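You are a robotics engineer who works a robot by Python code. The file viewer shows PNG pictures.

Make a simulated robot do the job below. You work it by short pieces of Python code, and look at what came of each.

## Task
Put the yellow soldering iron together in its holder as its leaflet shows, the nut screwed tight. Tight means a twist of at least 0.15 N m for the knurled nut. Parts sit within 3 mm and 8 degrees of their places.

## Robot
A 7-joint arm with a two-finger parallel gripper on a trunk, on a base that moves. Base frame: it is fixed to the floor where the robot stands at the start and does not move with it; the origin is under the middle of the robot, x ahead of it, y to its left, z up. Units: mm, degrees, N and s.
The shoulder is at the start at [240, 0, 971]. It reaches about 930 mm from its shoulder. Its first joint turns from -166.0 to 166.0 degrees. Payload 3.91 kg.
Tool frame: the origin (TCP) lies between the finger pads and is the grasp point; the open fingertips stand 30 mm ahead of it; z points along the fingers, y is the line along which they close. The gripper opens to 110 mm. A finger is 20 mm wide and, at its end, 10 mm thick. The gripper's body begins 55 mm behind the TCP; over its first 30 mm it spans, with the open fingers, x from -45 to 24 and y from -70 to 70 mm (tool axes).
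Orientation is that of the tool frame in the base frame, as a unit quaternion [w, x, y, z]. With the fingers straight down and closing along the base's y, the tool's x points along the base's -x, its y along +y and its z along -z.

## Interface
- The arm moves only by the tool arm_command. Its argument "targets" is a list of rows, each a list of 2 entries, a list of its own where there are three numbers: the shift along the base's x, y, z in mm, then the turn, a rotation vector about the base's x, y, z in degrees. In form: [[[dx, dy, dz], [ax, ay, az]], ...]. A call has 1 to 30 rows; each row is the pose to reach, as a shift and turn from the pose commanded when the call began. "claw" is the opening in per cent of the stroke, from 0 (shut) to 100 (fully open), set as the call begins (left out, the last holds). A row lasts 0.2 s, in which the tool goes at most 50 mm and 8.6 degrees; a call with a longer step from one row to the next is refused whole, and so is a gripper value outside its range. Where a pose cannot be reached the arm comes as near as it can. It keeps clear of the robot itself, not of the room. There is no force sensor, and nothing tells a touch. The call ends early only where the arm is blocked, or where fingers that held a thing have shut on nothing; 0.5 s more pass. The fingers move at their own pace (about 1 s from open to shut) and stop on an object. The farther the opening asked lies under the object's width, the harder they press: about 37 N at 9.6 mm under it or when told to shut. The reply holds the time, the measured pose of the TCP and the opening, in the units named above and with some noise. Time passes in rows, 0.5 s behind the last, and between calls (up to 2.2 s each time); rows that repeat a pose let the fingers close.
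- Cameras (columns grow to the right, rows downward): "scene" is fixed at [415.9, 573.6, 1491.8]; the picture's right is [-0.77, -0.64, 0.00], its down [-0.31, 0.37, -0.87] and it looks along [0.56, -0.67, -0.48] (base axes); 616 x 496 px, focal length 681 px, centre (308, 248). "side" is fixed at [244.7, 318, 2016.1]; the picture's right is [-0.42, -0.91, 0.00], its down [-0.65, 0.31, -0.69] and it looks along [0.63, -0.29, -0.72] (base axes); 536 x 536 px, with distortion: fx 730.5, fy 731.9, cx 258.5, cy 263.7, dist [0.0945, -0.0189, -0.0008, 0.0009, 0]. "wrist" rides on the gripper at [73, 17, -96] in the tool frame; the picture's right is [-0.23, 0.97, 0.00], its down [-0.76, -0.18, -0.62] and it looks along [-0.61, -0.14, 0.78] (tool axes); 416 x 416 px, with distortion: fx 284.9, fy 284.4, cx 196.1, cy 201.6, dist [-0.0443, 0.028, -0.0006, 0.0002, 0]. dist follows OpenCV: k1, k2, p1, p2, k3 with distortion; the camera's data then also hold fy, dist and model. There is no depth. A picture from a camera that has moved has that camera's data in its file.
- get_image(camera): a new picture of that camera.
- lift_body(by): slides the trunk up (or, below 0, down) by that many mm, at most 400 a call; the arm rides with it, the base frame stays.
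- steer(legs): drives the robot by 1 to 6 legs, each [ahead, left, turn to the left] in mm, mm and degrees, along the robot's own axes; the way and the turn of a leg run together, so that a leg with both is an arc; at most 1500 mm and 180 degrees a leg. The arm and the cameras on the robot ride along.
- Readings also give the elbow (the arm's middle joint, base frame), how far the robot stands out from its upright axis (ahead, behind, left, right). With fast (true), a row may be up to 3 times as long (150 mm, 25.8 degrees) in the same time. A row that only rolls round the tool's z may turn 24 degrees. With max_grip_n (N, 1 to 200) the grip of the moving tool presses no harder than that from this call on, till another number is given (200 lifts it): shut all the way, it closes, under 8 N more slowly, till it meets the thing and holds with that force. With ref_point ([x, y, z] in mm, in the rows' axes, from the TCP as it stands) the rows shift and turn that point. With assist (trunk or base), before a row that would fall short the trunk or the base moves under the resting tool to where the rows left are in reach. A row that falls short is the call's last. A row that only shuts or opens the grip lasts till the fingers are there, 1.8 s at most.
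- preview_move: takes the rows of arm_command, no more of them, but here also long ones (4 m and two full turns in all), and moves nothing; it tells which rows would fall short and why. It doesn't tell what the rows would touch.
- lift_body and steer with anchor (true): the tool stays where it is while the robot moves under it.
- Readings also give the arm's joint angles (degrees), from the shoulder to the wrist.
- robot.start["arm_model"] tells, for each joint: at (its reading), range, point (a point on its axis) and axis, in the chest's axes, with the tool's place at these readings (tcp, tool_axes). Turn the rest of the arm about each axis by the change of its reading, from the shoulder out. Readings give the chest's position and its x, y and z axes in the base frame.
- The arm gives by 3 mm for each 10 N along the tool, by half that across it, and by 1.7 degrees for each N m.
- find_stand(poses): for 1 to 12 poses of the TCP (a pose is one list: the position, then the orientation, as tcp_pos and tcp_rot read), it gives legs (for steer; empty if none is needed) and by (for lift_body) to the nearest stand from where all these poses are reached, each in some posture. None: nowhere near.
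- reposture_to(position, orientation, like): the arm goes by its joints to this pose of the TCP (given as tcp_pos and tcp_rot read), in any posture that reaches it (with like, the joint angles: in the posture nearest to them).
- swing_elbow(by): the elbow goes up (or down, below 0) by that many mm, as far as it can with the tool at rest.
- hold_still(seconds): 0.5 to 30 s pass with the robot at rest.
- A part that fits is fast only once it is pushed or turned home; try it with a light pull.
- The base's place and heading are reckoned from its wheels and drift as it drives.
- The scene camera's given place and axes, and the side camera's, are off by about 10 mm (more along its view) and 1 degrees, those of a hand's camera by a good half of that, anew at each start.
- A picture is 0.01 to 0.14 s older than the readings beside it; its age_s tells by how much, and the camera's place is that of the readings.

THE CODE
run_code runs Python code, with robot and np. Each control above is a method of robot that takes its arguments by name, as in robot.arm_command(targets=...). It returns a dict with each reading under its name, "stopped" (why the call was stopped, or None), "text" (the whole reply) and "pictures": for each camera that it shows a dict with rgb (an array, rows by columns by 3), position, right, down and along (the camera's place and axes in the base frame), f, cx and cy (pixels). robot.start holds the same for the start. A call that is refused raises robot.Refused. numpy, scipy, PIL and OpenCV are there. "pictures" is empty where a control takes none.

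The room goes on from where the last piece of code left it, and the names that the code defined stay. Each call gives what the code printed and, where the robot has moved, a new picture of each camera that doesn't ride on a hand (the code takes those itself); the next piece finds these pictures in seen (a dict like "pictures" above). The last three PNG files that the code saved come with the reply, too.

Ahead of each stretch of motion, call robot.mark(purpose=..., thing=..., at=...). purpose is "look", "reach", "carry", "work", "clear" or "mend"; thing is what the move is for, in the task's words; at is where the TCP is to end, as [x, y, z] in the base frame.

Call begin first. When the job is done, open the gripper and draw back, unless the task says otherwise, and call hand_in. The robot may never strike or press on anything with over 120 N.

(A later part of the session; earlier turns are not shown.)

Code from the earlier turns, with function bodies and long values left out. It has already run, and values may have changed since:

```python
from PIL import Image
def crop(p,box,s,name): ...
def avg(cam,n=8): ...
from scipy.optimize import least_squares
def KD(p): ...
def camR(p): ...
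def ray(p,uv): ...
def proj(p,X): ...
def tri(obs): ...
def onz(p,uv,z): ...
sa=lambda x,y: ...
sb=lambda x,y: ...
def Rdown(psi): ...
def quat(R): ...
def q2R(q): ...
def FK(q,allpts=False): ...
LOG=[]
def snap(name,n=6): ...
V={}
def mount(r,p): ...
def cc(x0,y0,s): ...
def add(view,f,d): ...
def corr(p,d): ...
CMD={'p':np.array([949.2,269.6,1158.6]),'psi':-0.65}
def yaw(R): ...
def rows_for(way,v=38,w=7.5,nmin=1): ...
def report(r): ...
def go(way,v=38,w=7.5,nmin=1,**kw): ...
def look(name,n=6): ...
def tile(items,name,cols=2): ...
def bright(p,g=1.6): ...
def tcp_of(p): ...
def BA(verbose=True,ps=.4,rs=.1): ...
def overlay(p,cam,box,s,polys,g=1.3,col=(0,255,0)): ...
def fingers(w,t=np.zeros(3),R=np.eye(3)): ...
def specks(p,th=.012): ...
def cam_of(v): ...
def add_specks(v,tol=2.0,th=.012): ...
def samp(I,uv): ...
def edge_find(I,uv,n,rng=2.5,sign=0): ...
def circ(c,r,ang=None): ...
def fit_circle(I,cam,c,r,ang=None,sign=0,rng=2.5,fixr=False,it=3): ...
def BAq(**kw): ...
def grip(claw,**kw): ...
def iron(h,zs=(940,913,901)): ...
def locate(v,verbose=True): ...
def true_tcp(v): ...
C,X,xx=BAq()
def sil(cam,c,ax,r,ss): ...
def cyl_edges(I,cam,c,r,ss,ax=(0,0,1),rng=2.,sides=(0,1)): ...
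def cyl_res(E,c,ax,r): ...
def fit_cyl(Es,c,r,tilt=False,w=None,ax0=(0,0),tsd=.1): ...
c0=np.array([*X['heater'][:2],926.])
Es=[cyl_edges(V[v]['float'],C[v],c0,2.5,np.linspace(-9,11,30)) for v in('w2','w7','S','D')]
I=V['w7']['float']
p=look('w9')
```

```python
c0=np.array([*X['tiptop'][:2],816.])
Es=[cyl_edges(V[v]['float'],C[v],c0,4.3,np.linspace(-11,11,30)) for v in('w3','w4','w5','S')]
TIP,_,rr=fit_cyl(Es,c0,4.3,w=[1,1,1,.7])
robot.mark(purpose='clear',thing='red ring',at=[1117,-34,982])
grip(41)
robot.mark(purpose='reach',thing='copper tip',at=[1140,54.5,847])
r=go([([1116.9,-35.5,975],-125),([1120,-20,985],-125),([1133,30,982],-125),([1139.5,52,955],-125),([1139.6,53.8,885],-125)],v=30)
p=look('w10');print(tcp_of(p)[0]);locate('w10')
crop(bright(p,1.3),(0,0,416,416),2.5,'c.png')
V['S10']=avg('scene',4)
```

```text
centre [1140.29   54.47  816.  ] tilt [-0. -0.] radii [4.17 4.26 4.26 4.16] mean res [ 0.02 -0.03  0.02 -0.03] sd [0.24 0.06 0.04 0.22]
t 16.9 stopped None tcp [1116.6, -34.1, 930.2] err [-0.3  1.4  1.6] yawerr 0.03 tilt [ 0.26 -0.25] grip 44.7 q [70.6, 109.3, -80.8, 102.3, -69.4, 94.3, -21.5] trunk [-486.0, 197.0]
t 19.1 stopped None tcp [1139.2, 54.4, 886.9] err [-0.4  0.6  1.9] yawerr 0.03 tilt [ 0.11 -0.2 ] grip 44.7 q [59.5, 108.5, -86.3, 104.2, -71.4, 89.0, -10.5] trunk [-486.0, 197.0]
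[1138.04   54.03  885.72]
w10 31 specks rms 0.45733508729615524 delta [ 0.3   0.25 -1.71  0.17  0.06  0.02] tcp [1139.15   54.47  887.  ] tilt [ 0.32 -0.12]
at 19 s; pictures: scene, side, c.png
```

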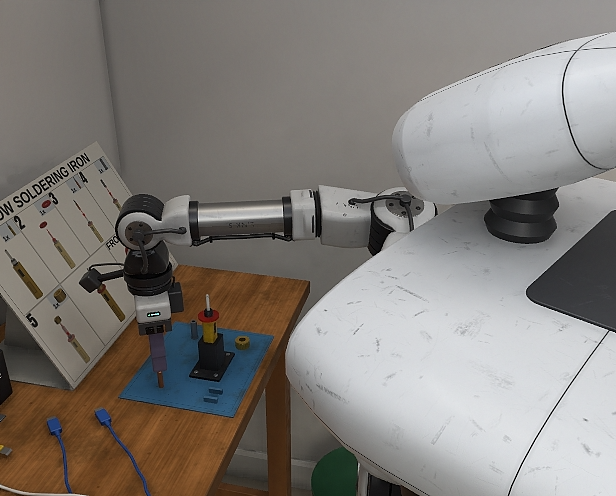

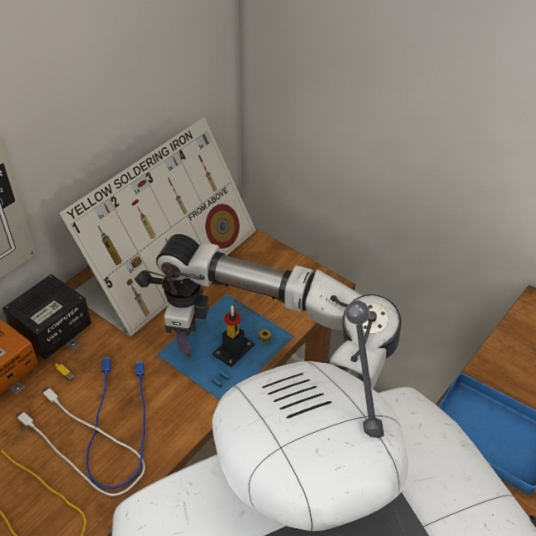

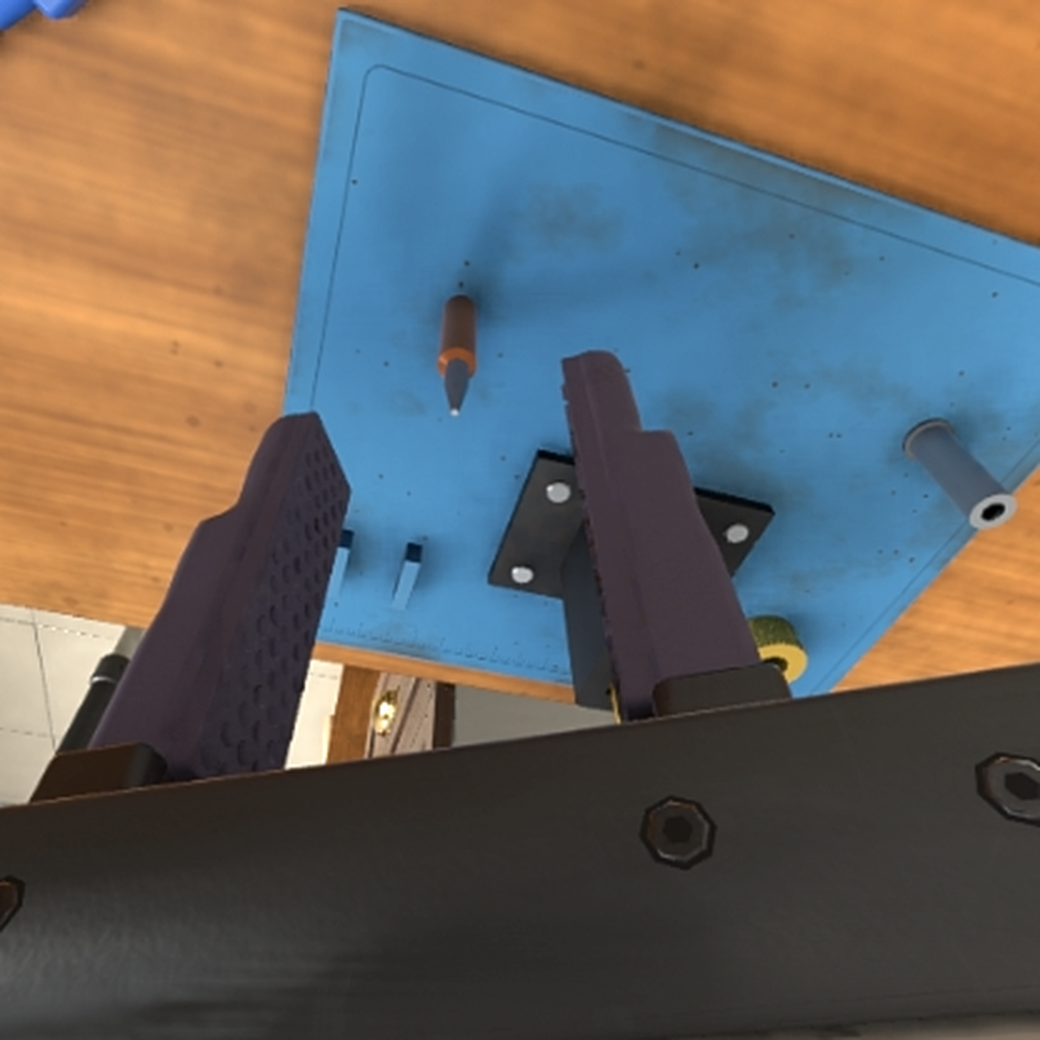

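```python
for v in('w8','w9','w10'): add_specks(v,tol=1.5)
add('w10',cc(0,0,2.5),{'screw1':(559,492.5),'screw2':(522,575),'screw4':(737,534),'tiptop':(455,412),'sleevetop':(993,511)})
add('w8',cc(130,120,9),{'heater':(412,850)});add('w9',cc(130,120,8),{'heater':(363,883)})
import time;t0=time.time()
C,X,xx=BAq(ps=.6,rs=.08);print(time.time()-t0)
c0=np.array([*X['tiptop'][:2],816.])
Es=[cyl_edges(V[v]['float'],C[v],c0,4.3,np.linspace(-11,11,30)) for v in('w3','w4','w5','w10','S')]
TIP,_,rr=fit_cyl(Es,c0,4.3,w=[1,1,1,1,.7])
c0=np.array([*X['heater'][:2],926.])
Es=[cyl_edges(V[v]['float'],C[v],c0,2.5,np.linspace(-9,11,30)) for v in('w2','w7','w8','w9','S','D')]
fit_cyl(Es,c0,2.5,w=[1,1,1,1,.7,.3])
for v in('w7','w8','w9','w10'): print(v,true_tcp(v)[0],true_tcp(v)[0]-V[v]['cmd'][0],true_tcp(v)[0]-V[v]['read'][0])
tp=lambda c:[circ([c[0],c[1],z],r) for z,r in((801.8,4.25),(831.8,4.25),(852.3,.7))]
a=overlay(V['w10'],C['w10'],(165,110,205,170),14,tp(TIP),1.6)
b=overlay(V['w5'],C['w5'],(232,88,288,172),10,tp(TIP),1.4)
Image.fromarray(np.hstack([a,b])).save('a.png')
crop(bright(V['S10'],1.3),(180,285,240,345),14,'b.png')
```

```text
w8 40 specks, matched 38
w9 41 specks, matched 39
w10 41 specks, matched 37
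cost 107.84861224420092 579
[[ 2.23 -4.68 -0.14  1.52  0.38 -0.02]
 [ 1.18 -2.5   8.18  0.44  0.03 -0.48]
 [ 6.86 -4.16  9.51  0.48  0.42  0.07]] [0.23 0.53]
sd wrist [0.22 0.2  0.62 0.07 0.08 0.08]
finger res [ 0.25 -0.1   0.07  0.4  -0.16  0.17  0.02 -1.35  0.36 -0.12 -0.17  1.5   0.   -0.08]
w1 [-0.55 -0.11  0.02  0.03 -0.04 -0.  ]
w10 [ 0.28  0.09 -1.34  0.08  0.05  0.02]
w2 [-0.6   0.32 -0.19  0.01 -0.07 -0.02]
w3 [ 0.16  0.11  0.06  0.03 -0.04  0.07]
w4 [-0.6  -0.37  0.57 -0.13  0.    0.04]
w5 [-0.44  0.12  0.19 -0.06 -0.02  0.03]
w6 [ 0.39 -0.94  0.62  0.03  0.02 -0.09]
w7 [ 0.34  0.    0.22 -0.02  0.02  0.01]
w8 [ 0.02  0.22 -0.72 -0.02 -0.01  0.  ]
w9 [-0.56 -0.6  -0.64  0.08  0.02  0.03]
heater [1116.86  -34.85  939.85] [0.37 0.42 0.61]
leafL [1238.64  148.23  804.14] [0.96 0.61 1.28]
leafR [1423.49 -227.43  804.17] [1.78 1.59 1.3 ]
matF [1267.09  -83.63  801.52] [0.62 0.71 0.66]
matL [1171.95  113.32  801.54] [0.5  0.49 0.65]
matN [1002.17   31.29  801.38] [0.41 0.37 0.63]
matR [1097.73 -165.64  801.51] [0.56 0.66 0.65]
nuttop [1117.97 -107.05  815.19] [0.46 0.59 0.81]
ring [1100.16   38.38  805.84] [0.32 0.4  0.74]
screw1 [1119.18   -1.32  808.28] [0.33 0.39 0.65]
screw2 [1088.37  -15.99  808.23] [0.34 0.39 0.64]
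screw3 [1113.9   -68.52  808.23] [0.41 0.47 0.66]
screw4 [1144.44  -53.28  808.3 ] [0.37 0.48 0.65]
sleevetop [1201.05  -71.86  835.19] [0.43 0.58 0.69]
tiptop [1140.09   54.11  851.64] [0.3  0.39 0.62]
18.212045431137085
 centre [1140.09   54.12  816.  ] tilt [-0. -0.] radii [4.2  4.28 4.29 3.78 4.16] mean res [-0.03  0.02  0.05 -0.05 -0.13] sd [0.22 0.09 0.04 0.08 0.21]
 centre [1116.55  -35.01  926.  ] tilt [0. 0.] radii [2.07 2.5  2.39 2.39 2.16 2.71] mean res [ 0.2  -0.03  0.03 -0.06 -0.21 -0.26] sd [0.19 0.2  0.08 0.12 0.18 0.11]
w7 [1115.91  -34.42  945.47] [-0.69  0.48  0.97] [ 0.21 -1.22 -0.53]
w8 [1117.39  -34.92  938.95] [0.09 0.58 0.95] [ 0.09 -0.72 -0.25]
w9 [1117.36  -34.66  930.  ] [0.46 0.84 1.4 ] [ 0.56 -0.66 -0.4 ]
w10 [1138.95   54.35  886.72] [-0.65  0.55  1.72] [-0.25 -0.05 -0.18]
at 19 s; pictures: a.png, b.png
```

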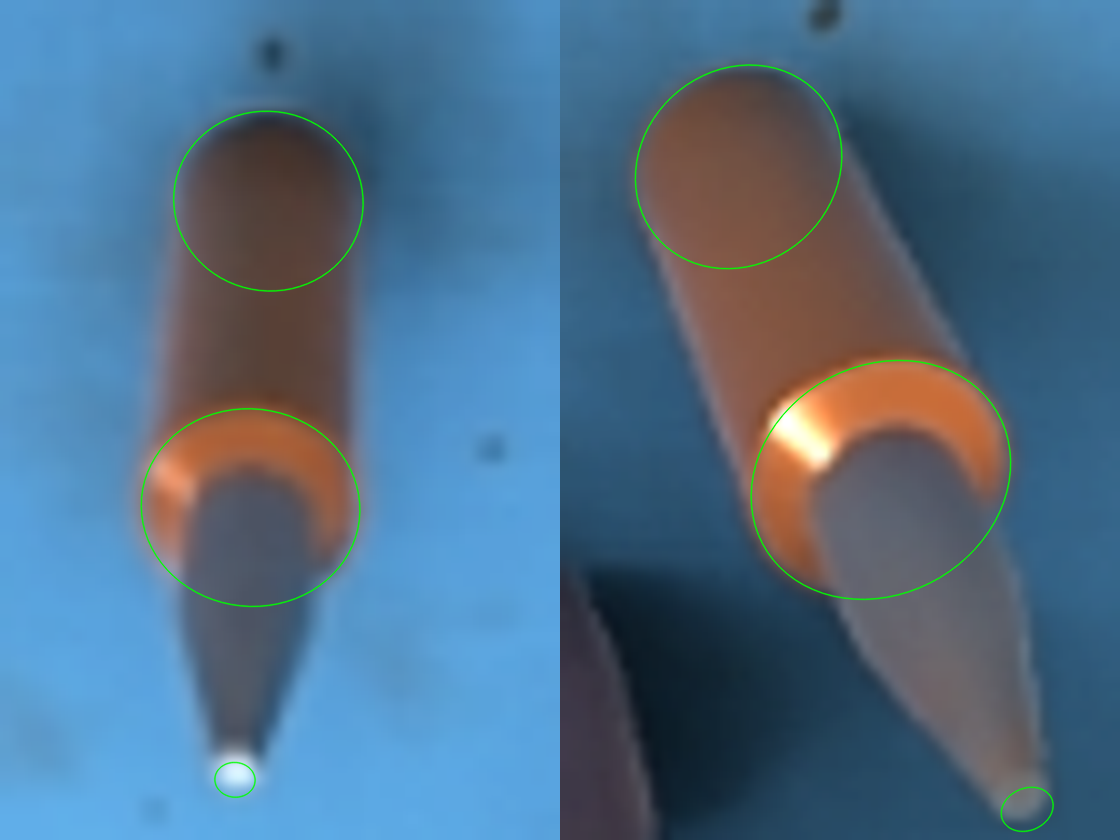

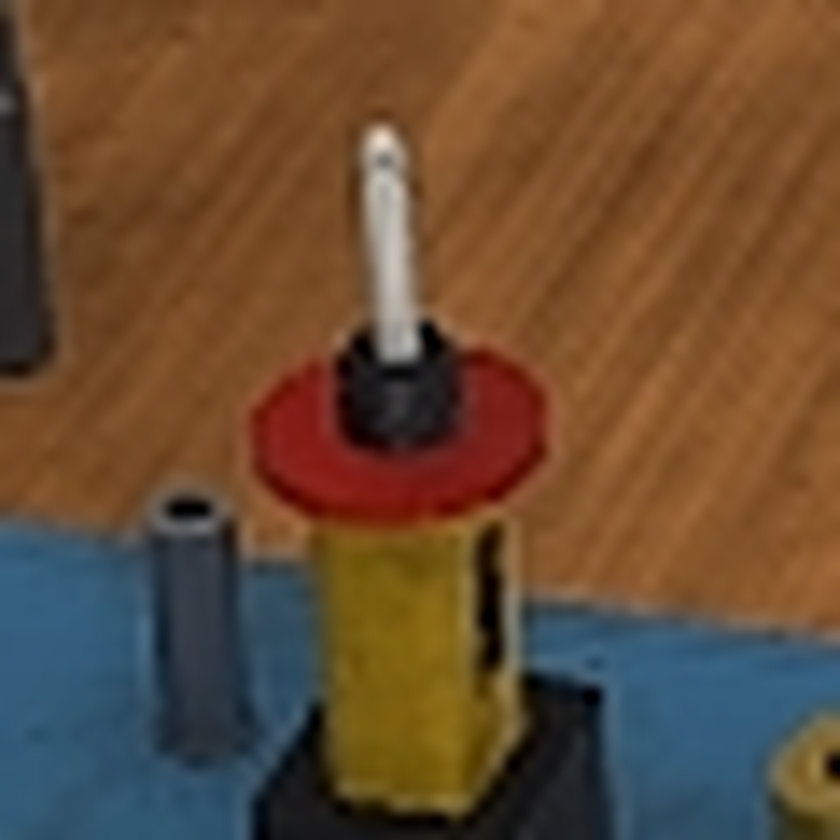

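```python
r=go([([1140.5,53.6,870],-125),([1140.5,53.6,844.8],-125)],v=14,claw=17)
p=look('w11');locate('w11')
t,R=true_tcp('w11');print('tip in tool',R.T@(np.array([TIP[0],TIP[1],824])-t))
crop(bright(p,1.5),(120,100,250,260),7,'a.png')
```

```text
t 20.3 stopped None tcp [1140.7, 53.5, 846.7] err [ 0.2 -0.1  1.9] yawerr 0.03 tilt [ 0.11 -0.2 ] grip 19.8 q [59.1, 105.8, -90.0, 105.5, -74.9, 85.9, -9.8] trunk [-486.0, 197.0]
w11 25 specks rms 0.11546130454090092 delta [ 0.24  0.36 -0.31  0.03 -0.01  0.05] tcp [1140.6    53.59  846.65] tilt [ 0.16 -0.16]
tip in tool [ 0.16 -0.81 22.65]
at 20 s; pictures: scene, side, a.png
```

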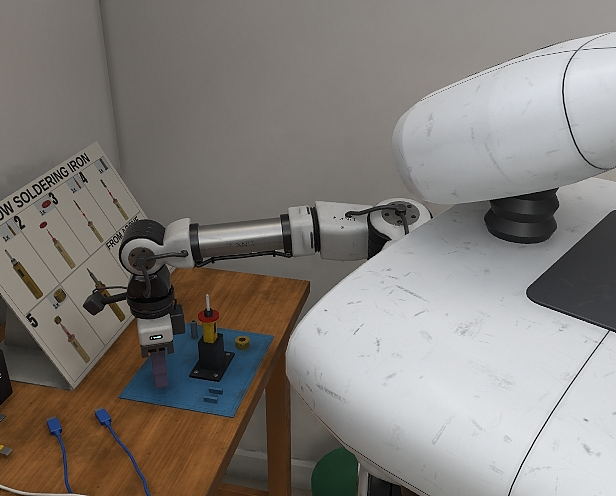

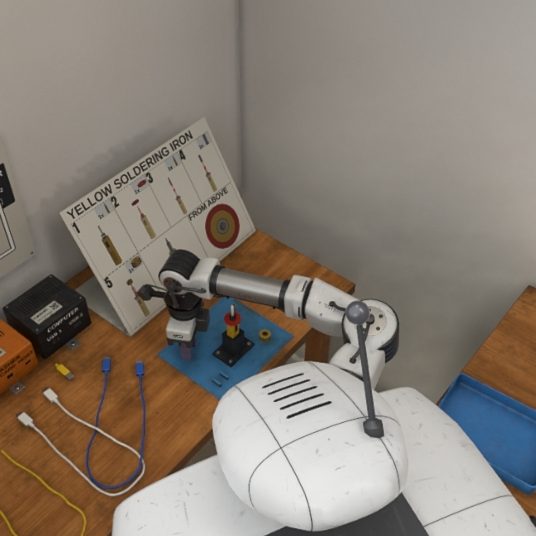

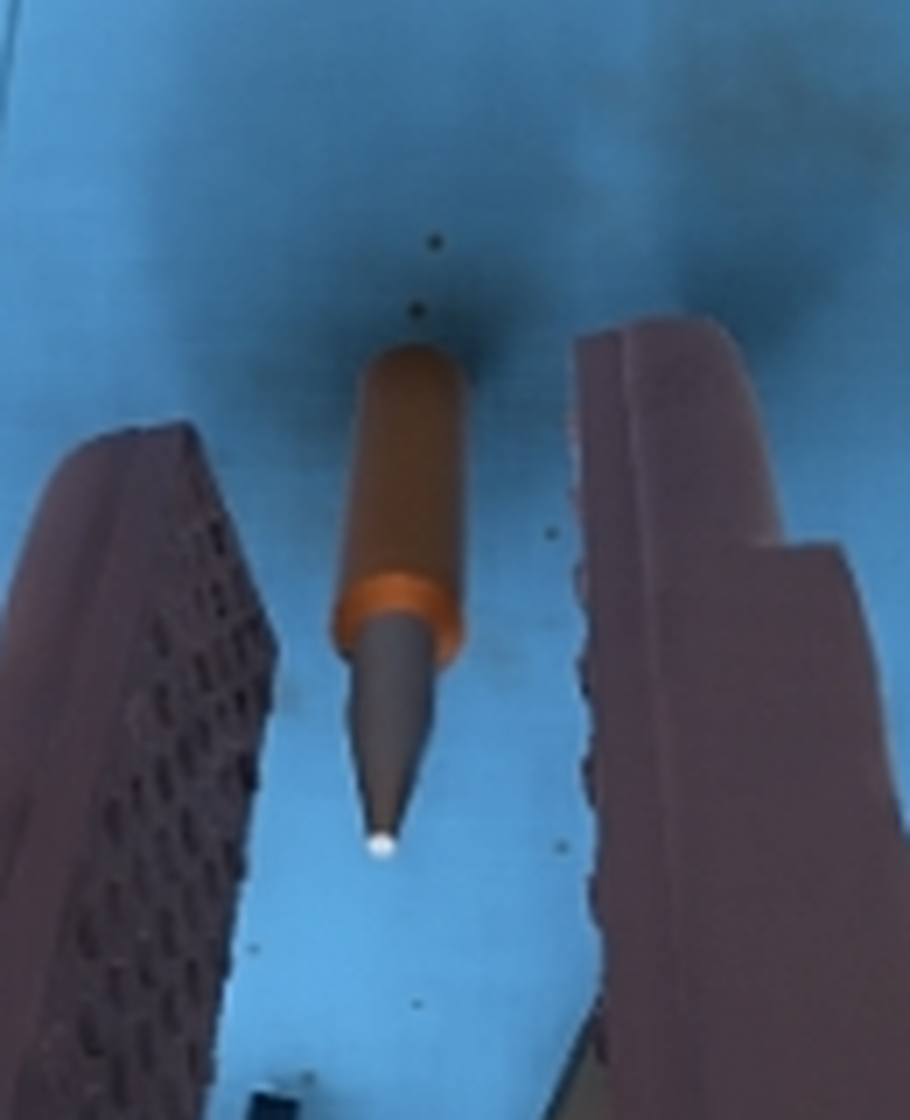

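```python
def gripshift(d,claw,n=5,**kw):
    r=robot.arm_command(targets=[[list(map(float,d)),[0,0,0]]]*n,claw=claw,**kw);CMD['p']=CMD['p']+d;r['cmd']=(CMD['p'].copy(),CMD['psi']);LOG.append(r);report(r);return r
r=gripshift(np.array([-.45,.35,0]),0,n=4,max_grip_n=16)
p=look('w12');locate('w12')
t,R=true_tcp('w12');print('tip in tool',R.T@(np.array([TIP[0],TIP[1],824])-t))
a=overlay(V['w12'],C['w12'],(150,130,210,235),10,tp(TIP),1.8)
Image.fromarray(np.hstack([a,overlay(V['w12'],C['w12'],(150,130,210,235),10,[],1.8)])).save('a.png')
```

```text
t 21.8 stopped None tcp [1140.5, 53.7, 846.5] err [ 0.45 -0.25  1.7 ] yawerr 0.18 tilt [ 0.11 -0.2 ] grip 7.4 q [59.1, 105.8, -90.0, 105.5, -74.9, 85.9, -9.8] trunk [-486.0, 197.0]
w12 22 specks rms 0.09302472087145122 delta [ 0.19  0.29 -0.18  0.02 -0.    0.05] tcp [1140.45   53.84  846.43] tilt [ 0.14 -0.17]
tip in tool [ 0.05 -0.54 22.43]
at 22 s; pictures: scene, side, a.png
```

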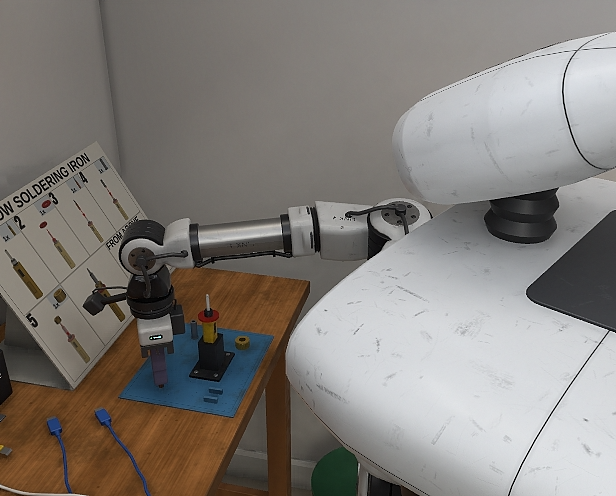

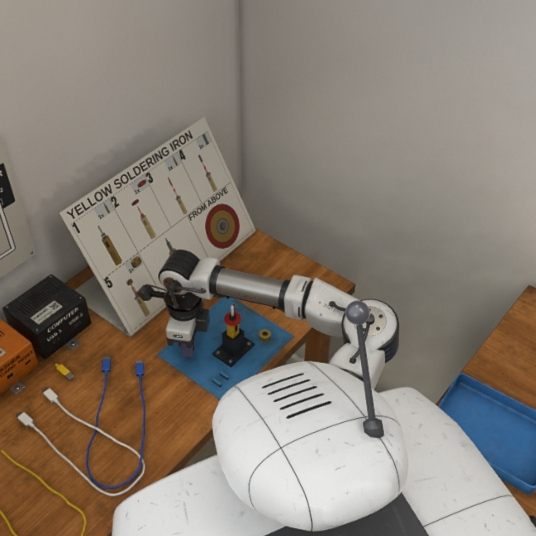

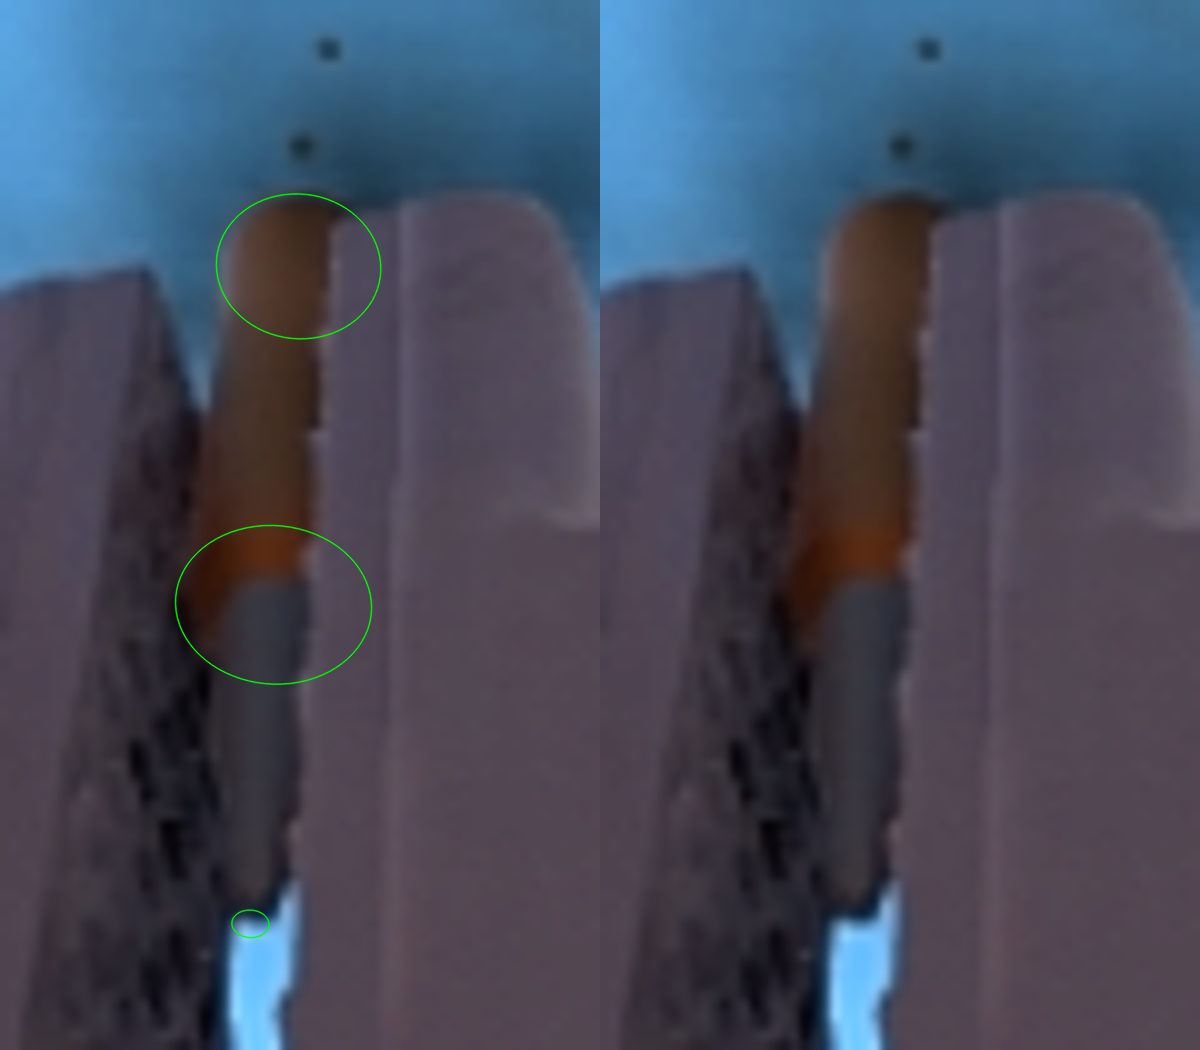

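```python
robot.mark(purpose='carry',thing='copper tip',at=[1116.5,-35,958])
r=go([([1140.05,53.95,880],-125),([1136,38,960],-125),([1126,0,998],-125),([1117.5,-33,1000],-125),([1116.9,-35.4,987.5],-125)],v=28)
p=look('w13');locate('w13')
H=np.array([1116.55,-35.0])
t,R=true_tcp('w13');print('heater top in tool',R.T@(np.array([*H,939.9])-t))
V['S13']=avg('scene',8);V['D13']=avg('side',8)
tipT=[circ([0.05,-.1,z],r) for z,r in((44.8,4.25),(14.8,4.25),(-5.1,.7))]
tipW=[c@R.T+t for c in tipT]
ir=[circ([*H,939.9],2.),circ([*H,912],2.5),circ([*H,912],7),circ([*H,903.7],17)]
a=overlay(V['w13'],C['w13'],(150,110,210,235),8,tipW+ir,1.8)
Image.fromarray(np.hstack([a,overlay(V['w13'],C['w13'],(150,110,210,235),8,[],1.8)])).save('a.png')
Image.fromarray(np.hstack([overlay(V['S13'],C['S'],(192,275,224,325),14,tipW+ir,1.5),overlay(V['S13'],C['S'],(192,275,224,325),14,[],1.5),overlay(V['D13'],C['D'],(216,280,248,330),14,tipW+ir,1.5)])).save('b.png')
```

```text
t 24.0 stopped None tcp [1116.8, -34.3, 989.5] err [-0.1  1.1  2. ] yawerr 0.18 tilt [ 0.11 -0.2 ] grip 7.4 q [69.7, 113.3, -76.3, 97.3, -65.0, 99.6, -23.2] trunk [-486.0, 197.0]
w13 30 specks rms 0.14299838798194206 delta [ 0.09 -0.25 -1.14  0.16  0.01  0.  ] tcp [1116.55  -33.81  989.88] tilt [ 0.22 -0.05]
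heater top in tool [-1.04  0.5  49.98]
at 24 s; pictures: scene, side, a.png, b.png
```

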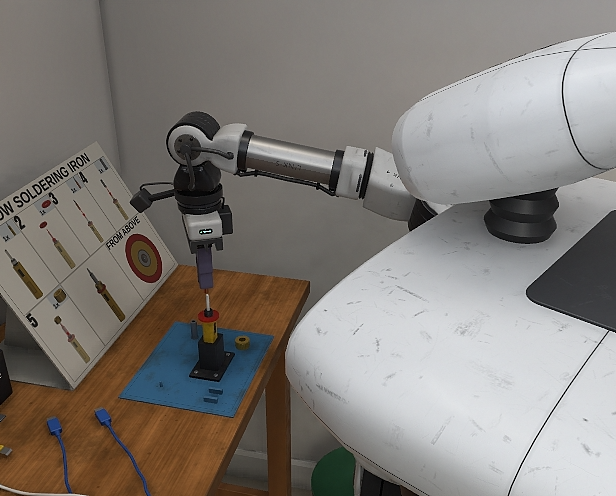

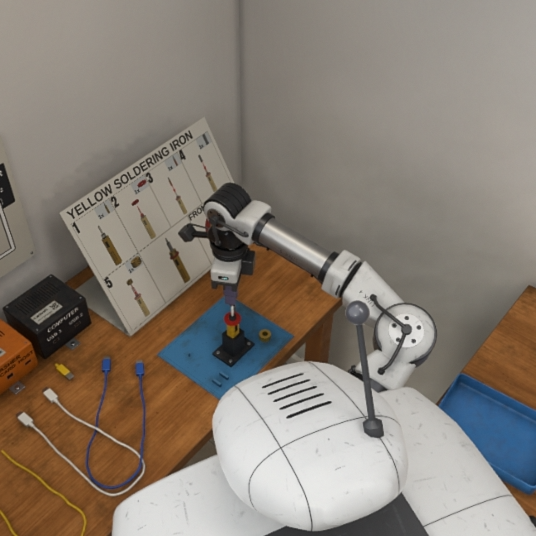

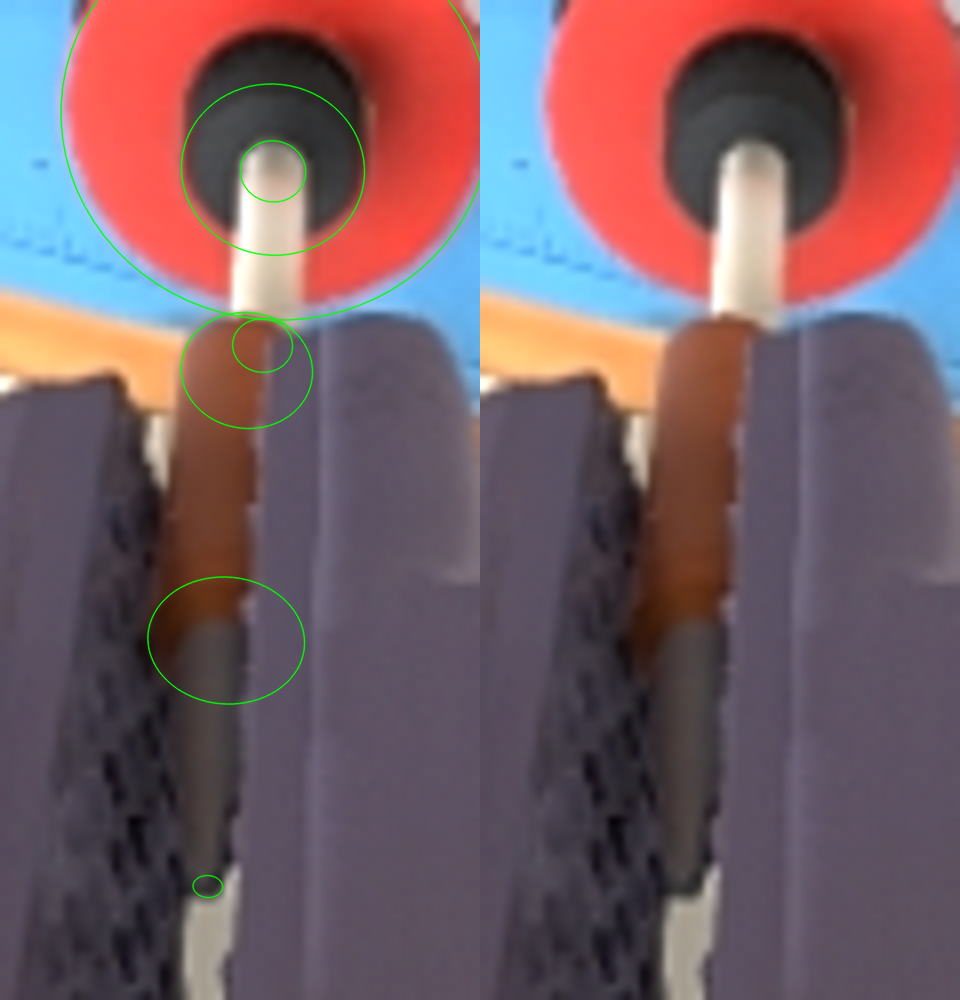

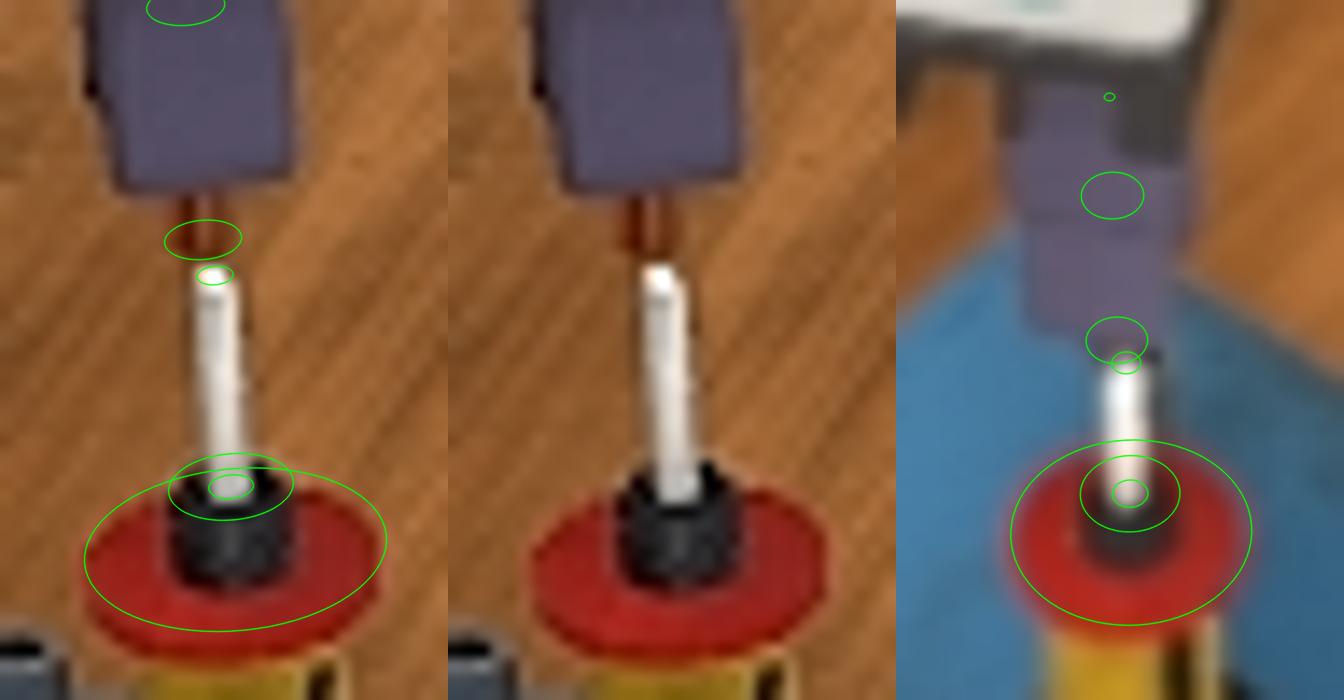

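```python
r=go([(CMD['p']+[-.1,-1.2,-3.5],-125)],v=2.5)
def check(name,partT,zt,box=(150,110,210,235),sbox=(192,275,224,325),extra=None):
    p=look(name);locate(name)
    t,R=true_tcp(name);print('iron axis point in tool',R.T@(np.array([*H,zt])-t),'true-cmd',t-CMD['p'])
    S=V['S'+name[1:]]=avg('scene',6)
    W=[c@R.T+t for c in partT]+(ir if extra is None else extra)
    s=int(1000/(box[3]-box[1]))
    Image.fromarray(np.hstack([overlay(p,C[name],box,s,W,1.8),overlay(p,C[name],box,s,[],1.8)])).save('a.png')
    s=int(720/(sbox[3]-sbox[1]))
    Image.fromarray(np.hstack([overlay(S,C['S'],sbox,s,W,1.5),overlay(S,C['S'],sbox,s,[],1.5)])).save('b.png')
ir=[circ([*H,939.9],2.),circ([*H,911],2.5),circ([*H,911],7),circ([*H,901],17)]
check('w14',tipT,939.9)
```

```text
t 24.7 stopped None tcp [1117.1, -35.4, 985.2] err [0.3 1.2 1.2] yawerr 0.18 tilt [ 0.05 -0.1 ] grip 7.4 q [69.9, 112.9, -76.7, 97.5, -65.4, 99.3, -23.4] trunk [-486.0, 197.0]
w14 30 specks rms 0.14002444125205374 delta [-0.13  0.06 -0.07 -0.   -0.08  0.05] tcp [1117.21  -35.94  985.22] tilt [ 0.09 -0.13]
iron axis point in tool [ 0.43 -1.2  45.32] true-cmd [0.41 0.66 1.22]
at 25 s; pictures: scene, side, a.png, b.png
```

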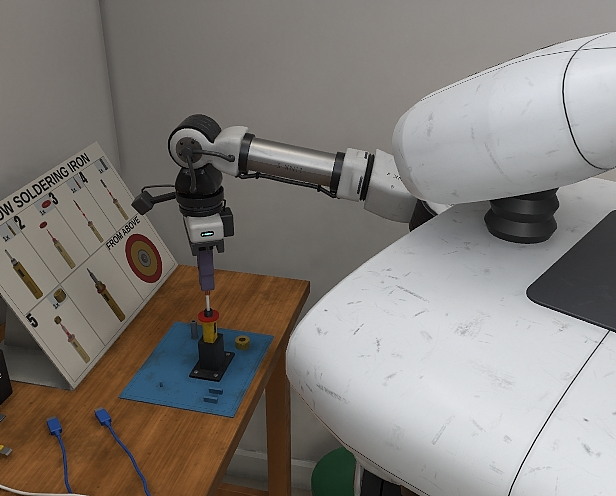

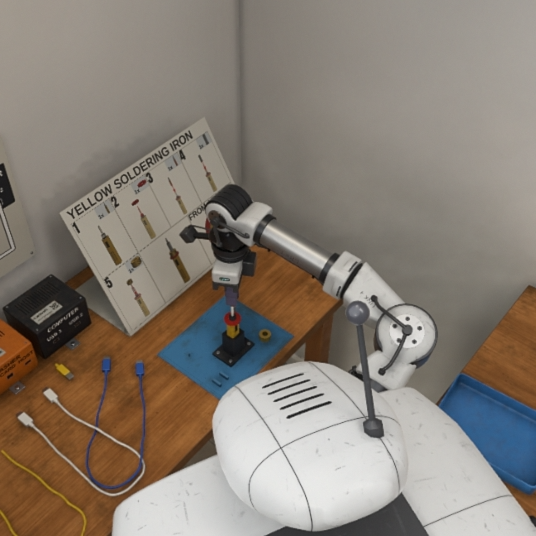

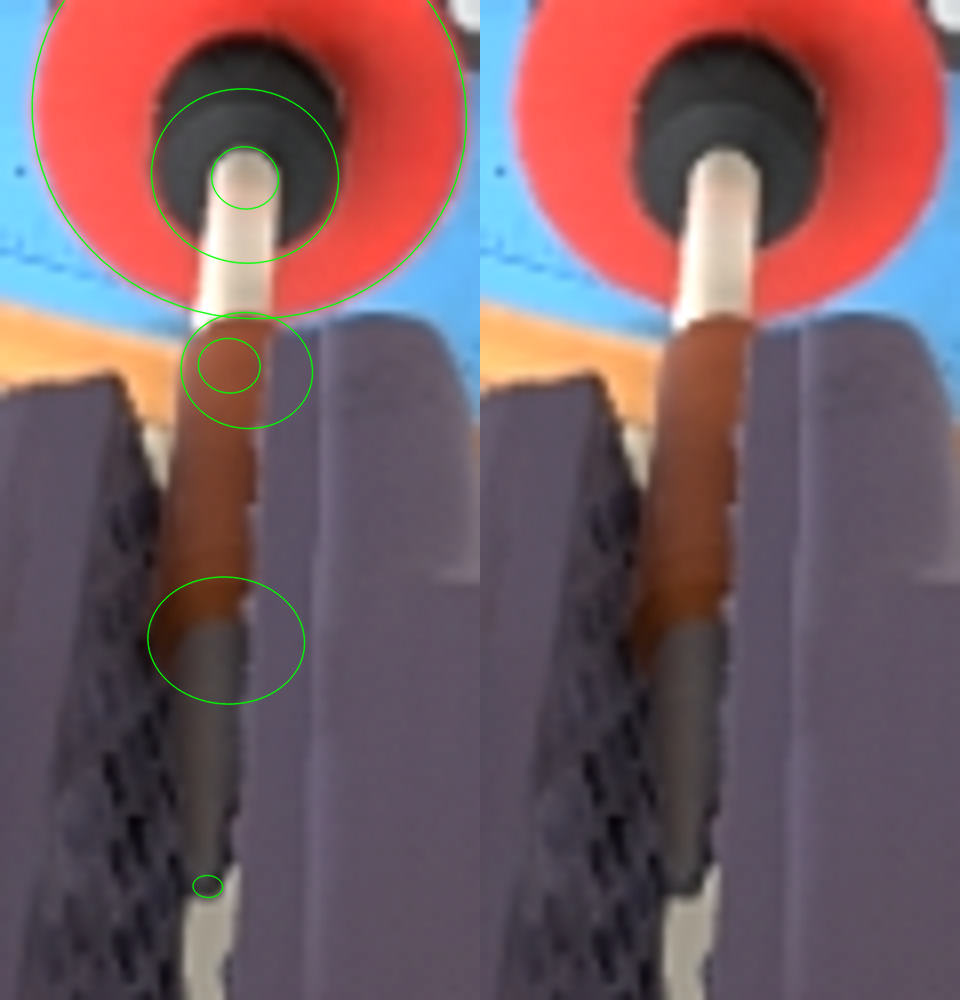

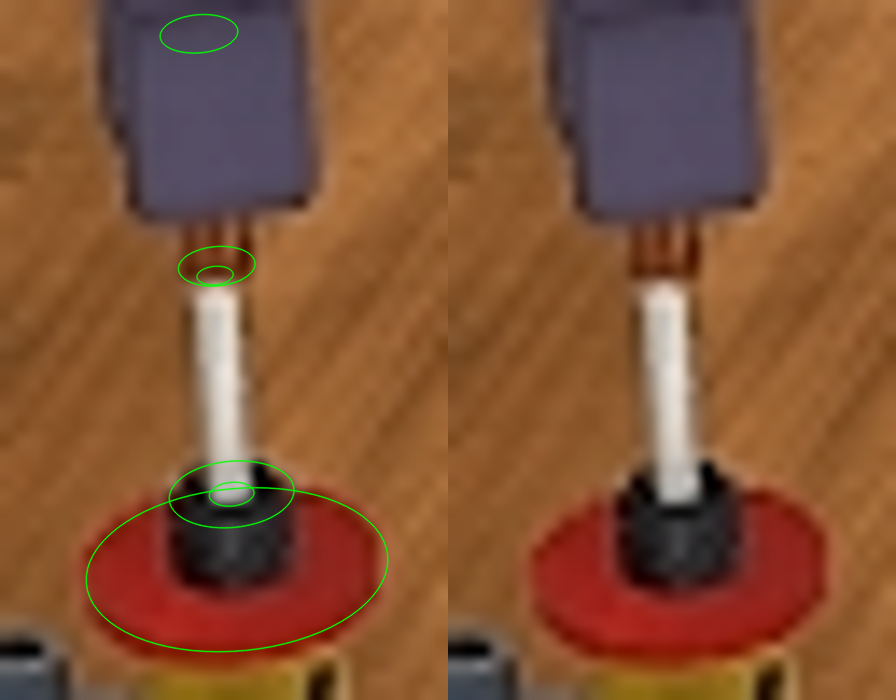

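```python
check('w14b',tipT,939.9)
```

```text
w14b 29 specks rms 0.13532444331232996 delta [-0.14  0.05 -0.05 -0.   -0.08  0.04] tcp [1117.21  -35.93  985.2 ] tilt [ 0.09 -0.13]
iron axis point in tool [ 0.43 -1.18 45.3 ] true-cmd [0.41 0.67 1.2 ]
at 25 s; pictures: a.png, b.png
```

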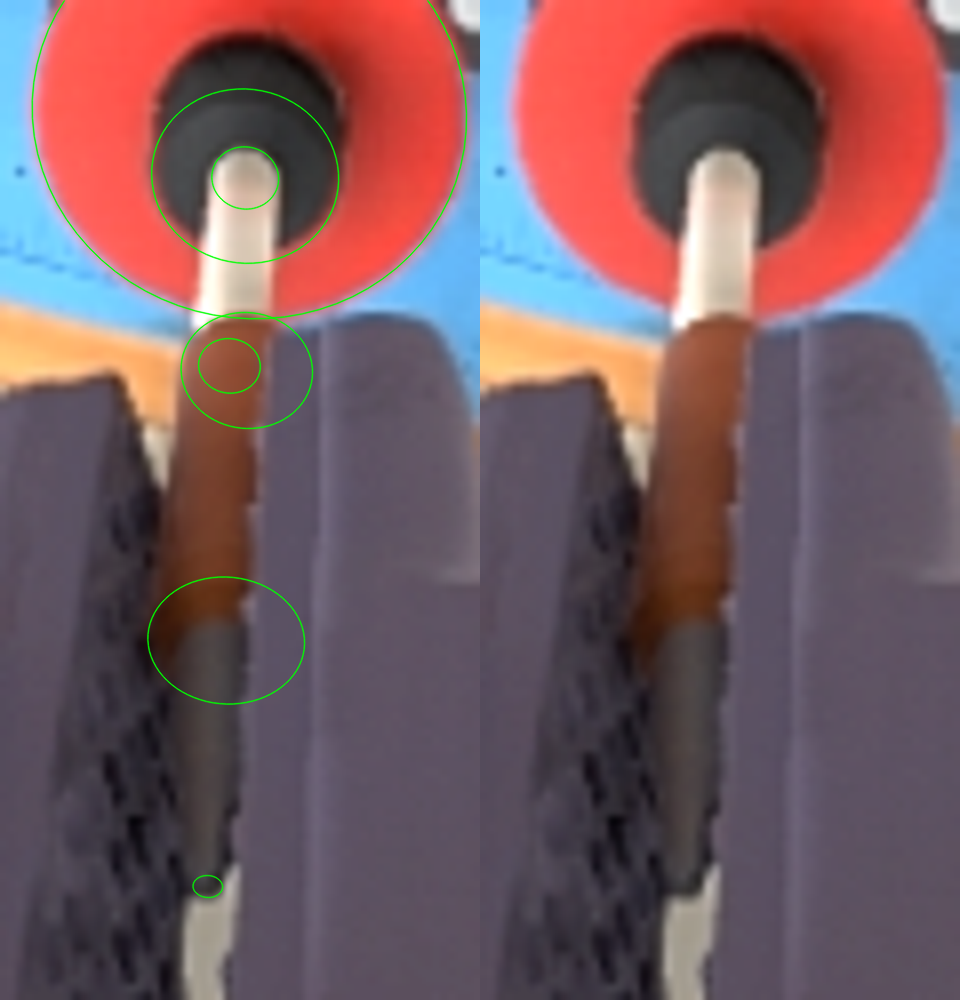

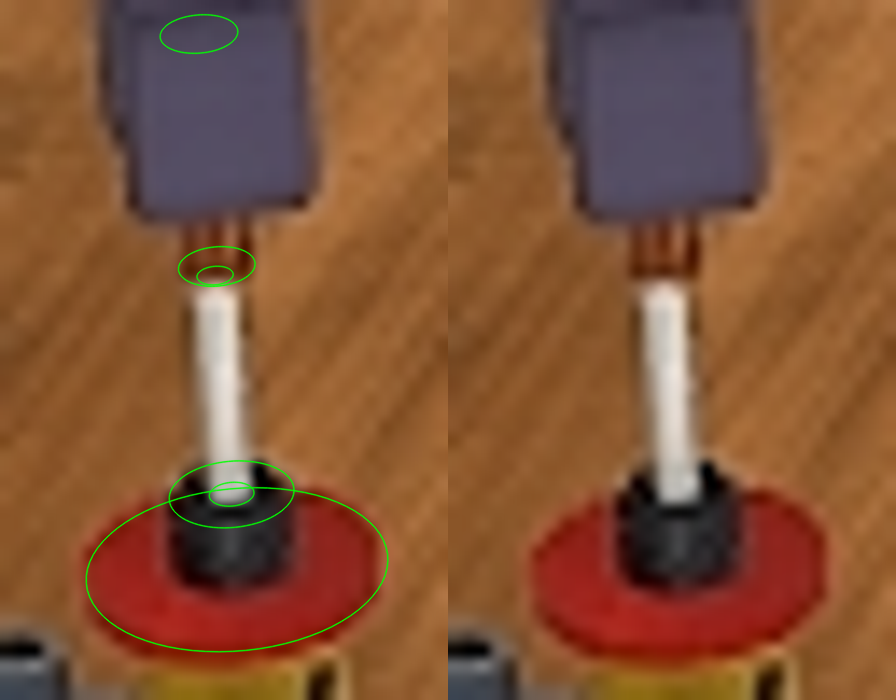

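```python
r=go([(CMD['p']+[-.7,.85,0],-125)],v=2.5,nmin=2)
check('w15',tipT,939.9)
```

```text
t 25.3 stopped None tcp [1117.6, -34.0, 986.6] err [1.5  1.75 2.6 ] yawerr 0.18 tilt [ 0.11 -0.2 ] grip 7.4 q [69.9, 112.9, -76.6, 97.7, -65.4, 99.2, -23.2] trunk [-486.0, 197.0]
w15 32 specks rms 0.125392113249984 delta [ 0.14  0.29 -1.14  0.01  0.03  0.1 ] tcp [1116.35  -34.82  984.99] tilt [ 0.19 -0.24]
iron axis point in tool [ 0.04  0.03 45.09] true-cmd [0.25 0.93 0.99]
at 25 s; pictures: scene, side, a.png, b.png
```

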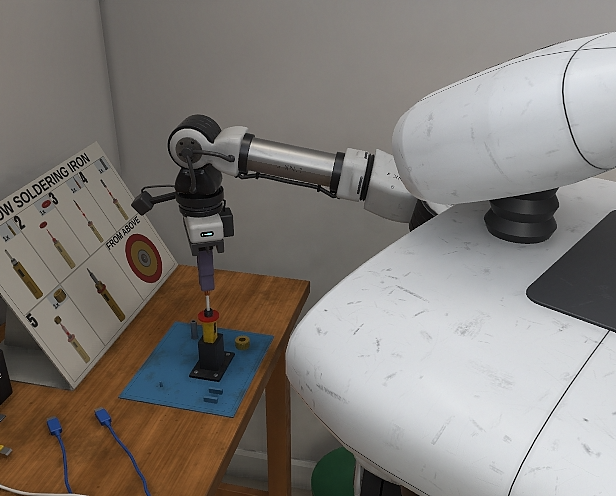

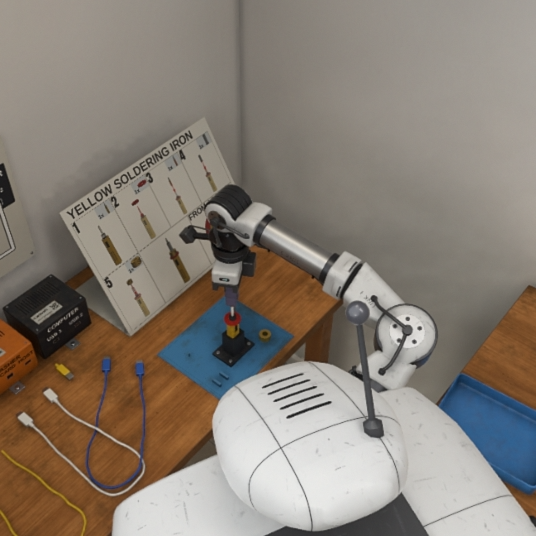

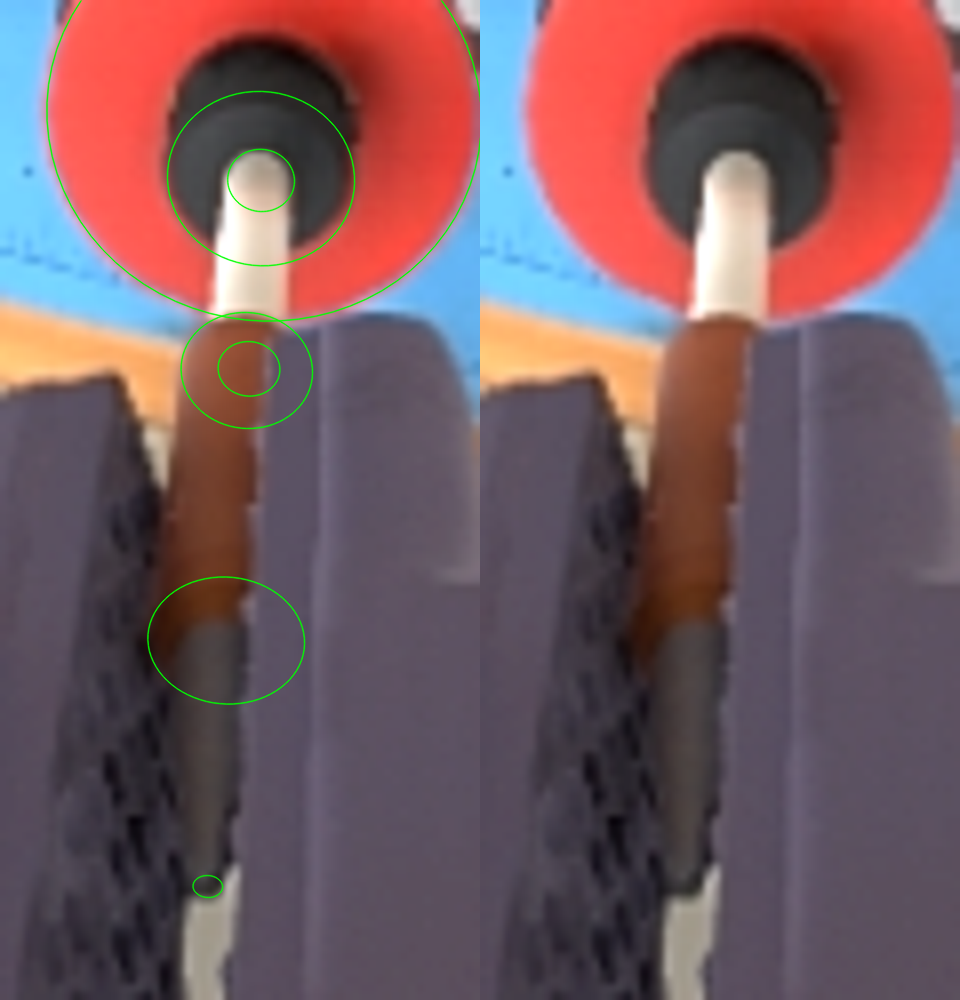

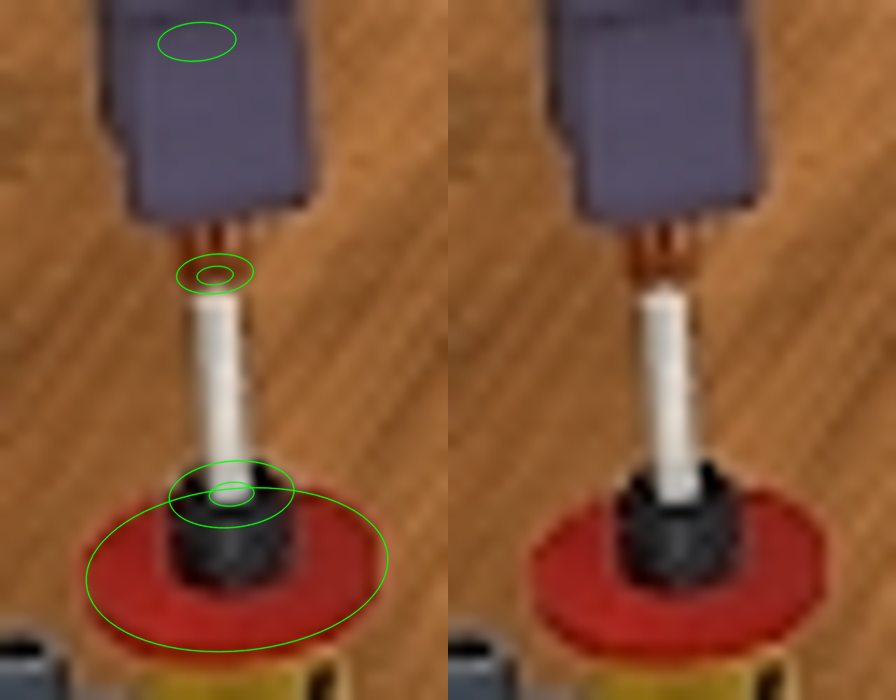

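```python
r=go([(CMD['p']+[0.05,-.05,-6],-125)],v=2)
check('w16',tipT,934)
```

```text
t 26.6 stopped None tcp [1116.5, -35.9, 980.0] err [ 0.35 -0.1   2.  ] yawerr 0.18 tilt [ 0.05 -0.1 ] grip 7.4 q [69.9, 112.5, -77.0, 98.0, -65.8, 98.8, -23.2] trunk [-486.0, 197.0]
w16 32 specks rms 0.13483963186573386 delta [ 0.84 -0.53  0.68  0.03  0.02  0.09] tcp [1116.91  -35.43  979.65] tilt [ 0.17 -0.21]
iron axis point in tool [ 0.2  -0.75 45.64] true-cmd [0.76 0.37 1.65]
at 27 s; pictures: scene, side, a.png, b.png
```

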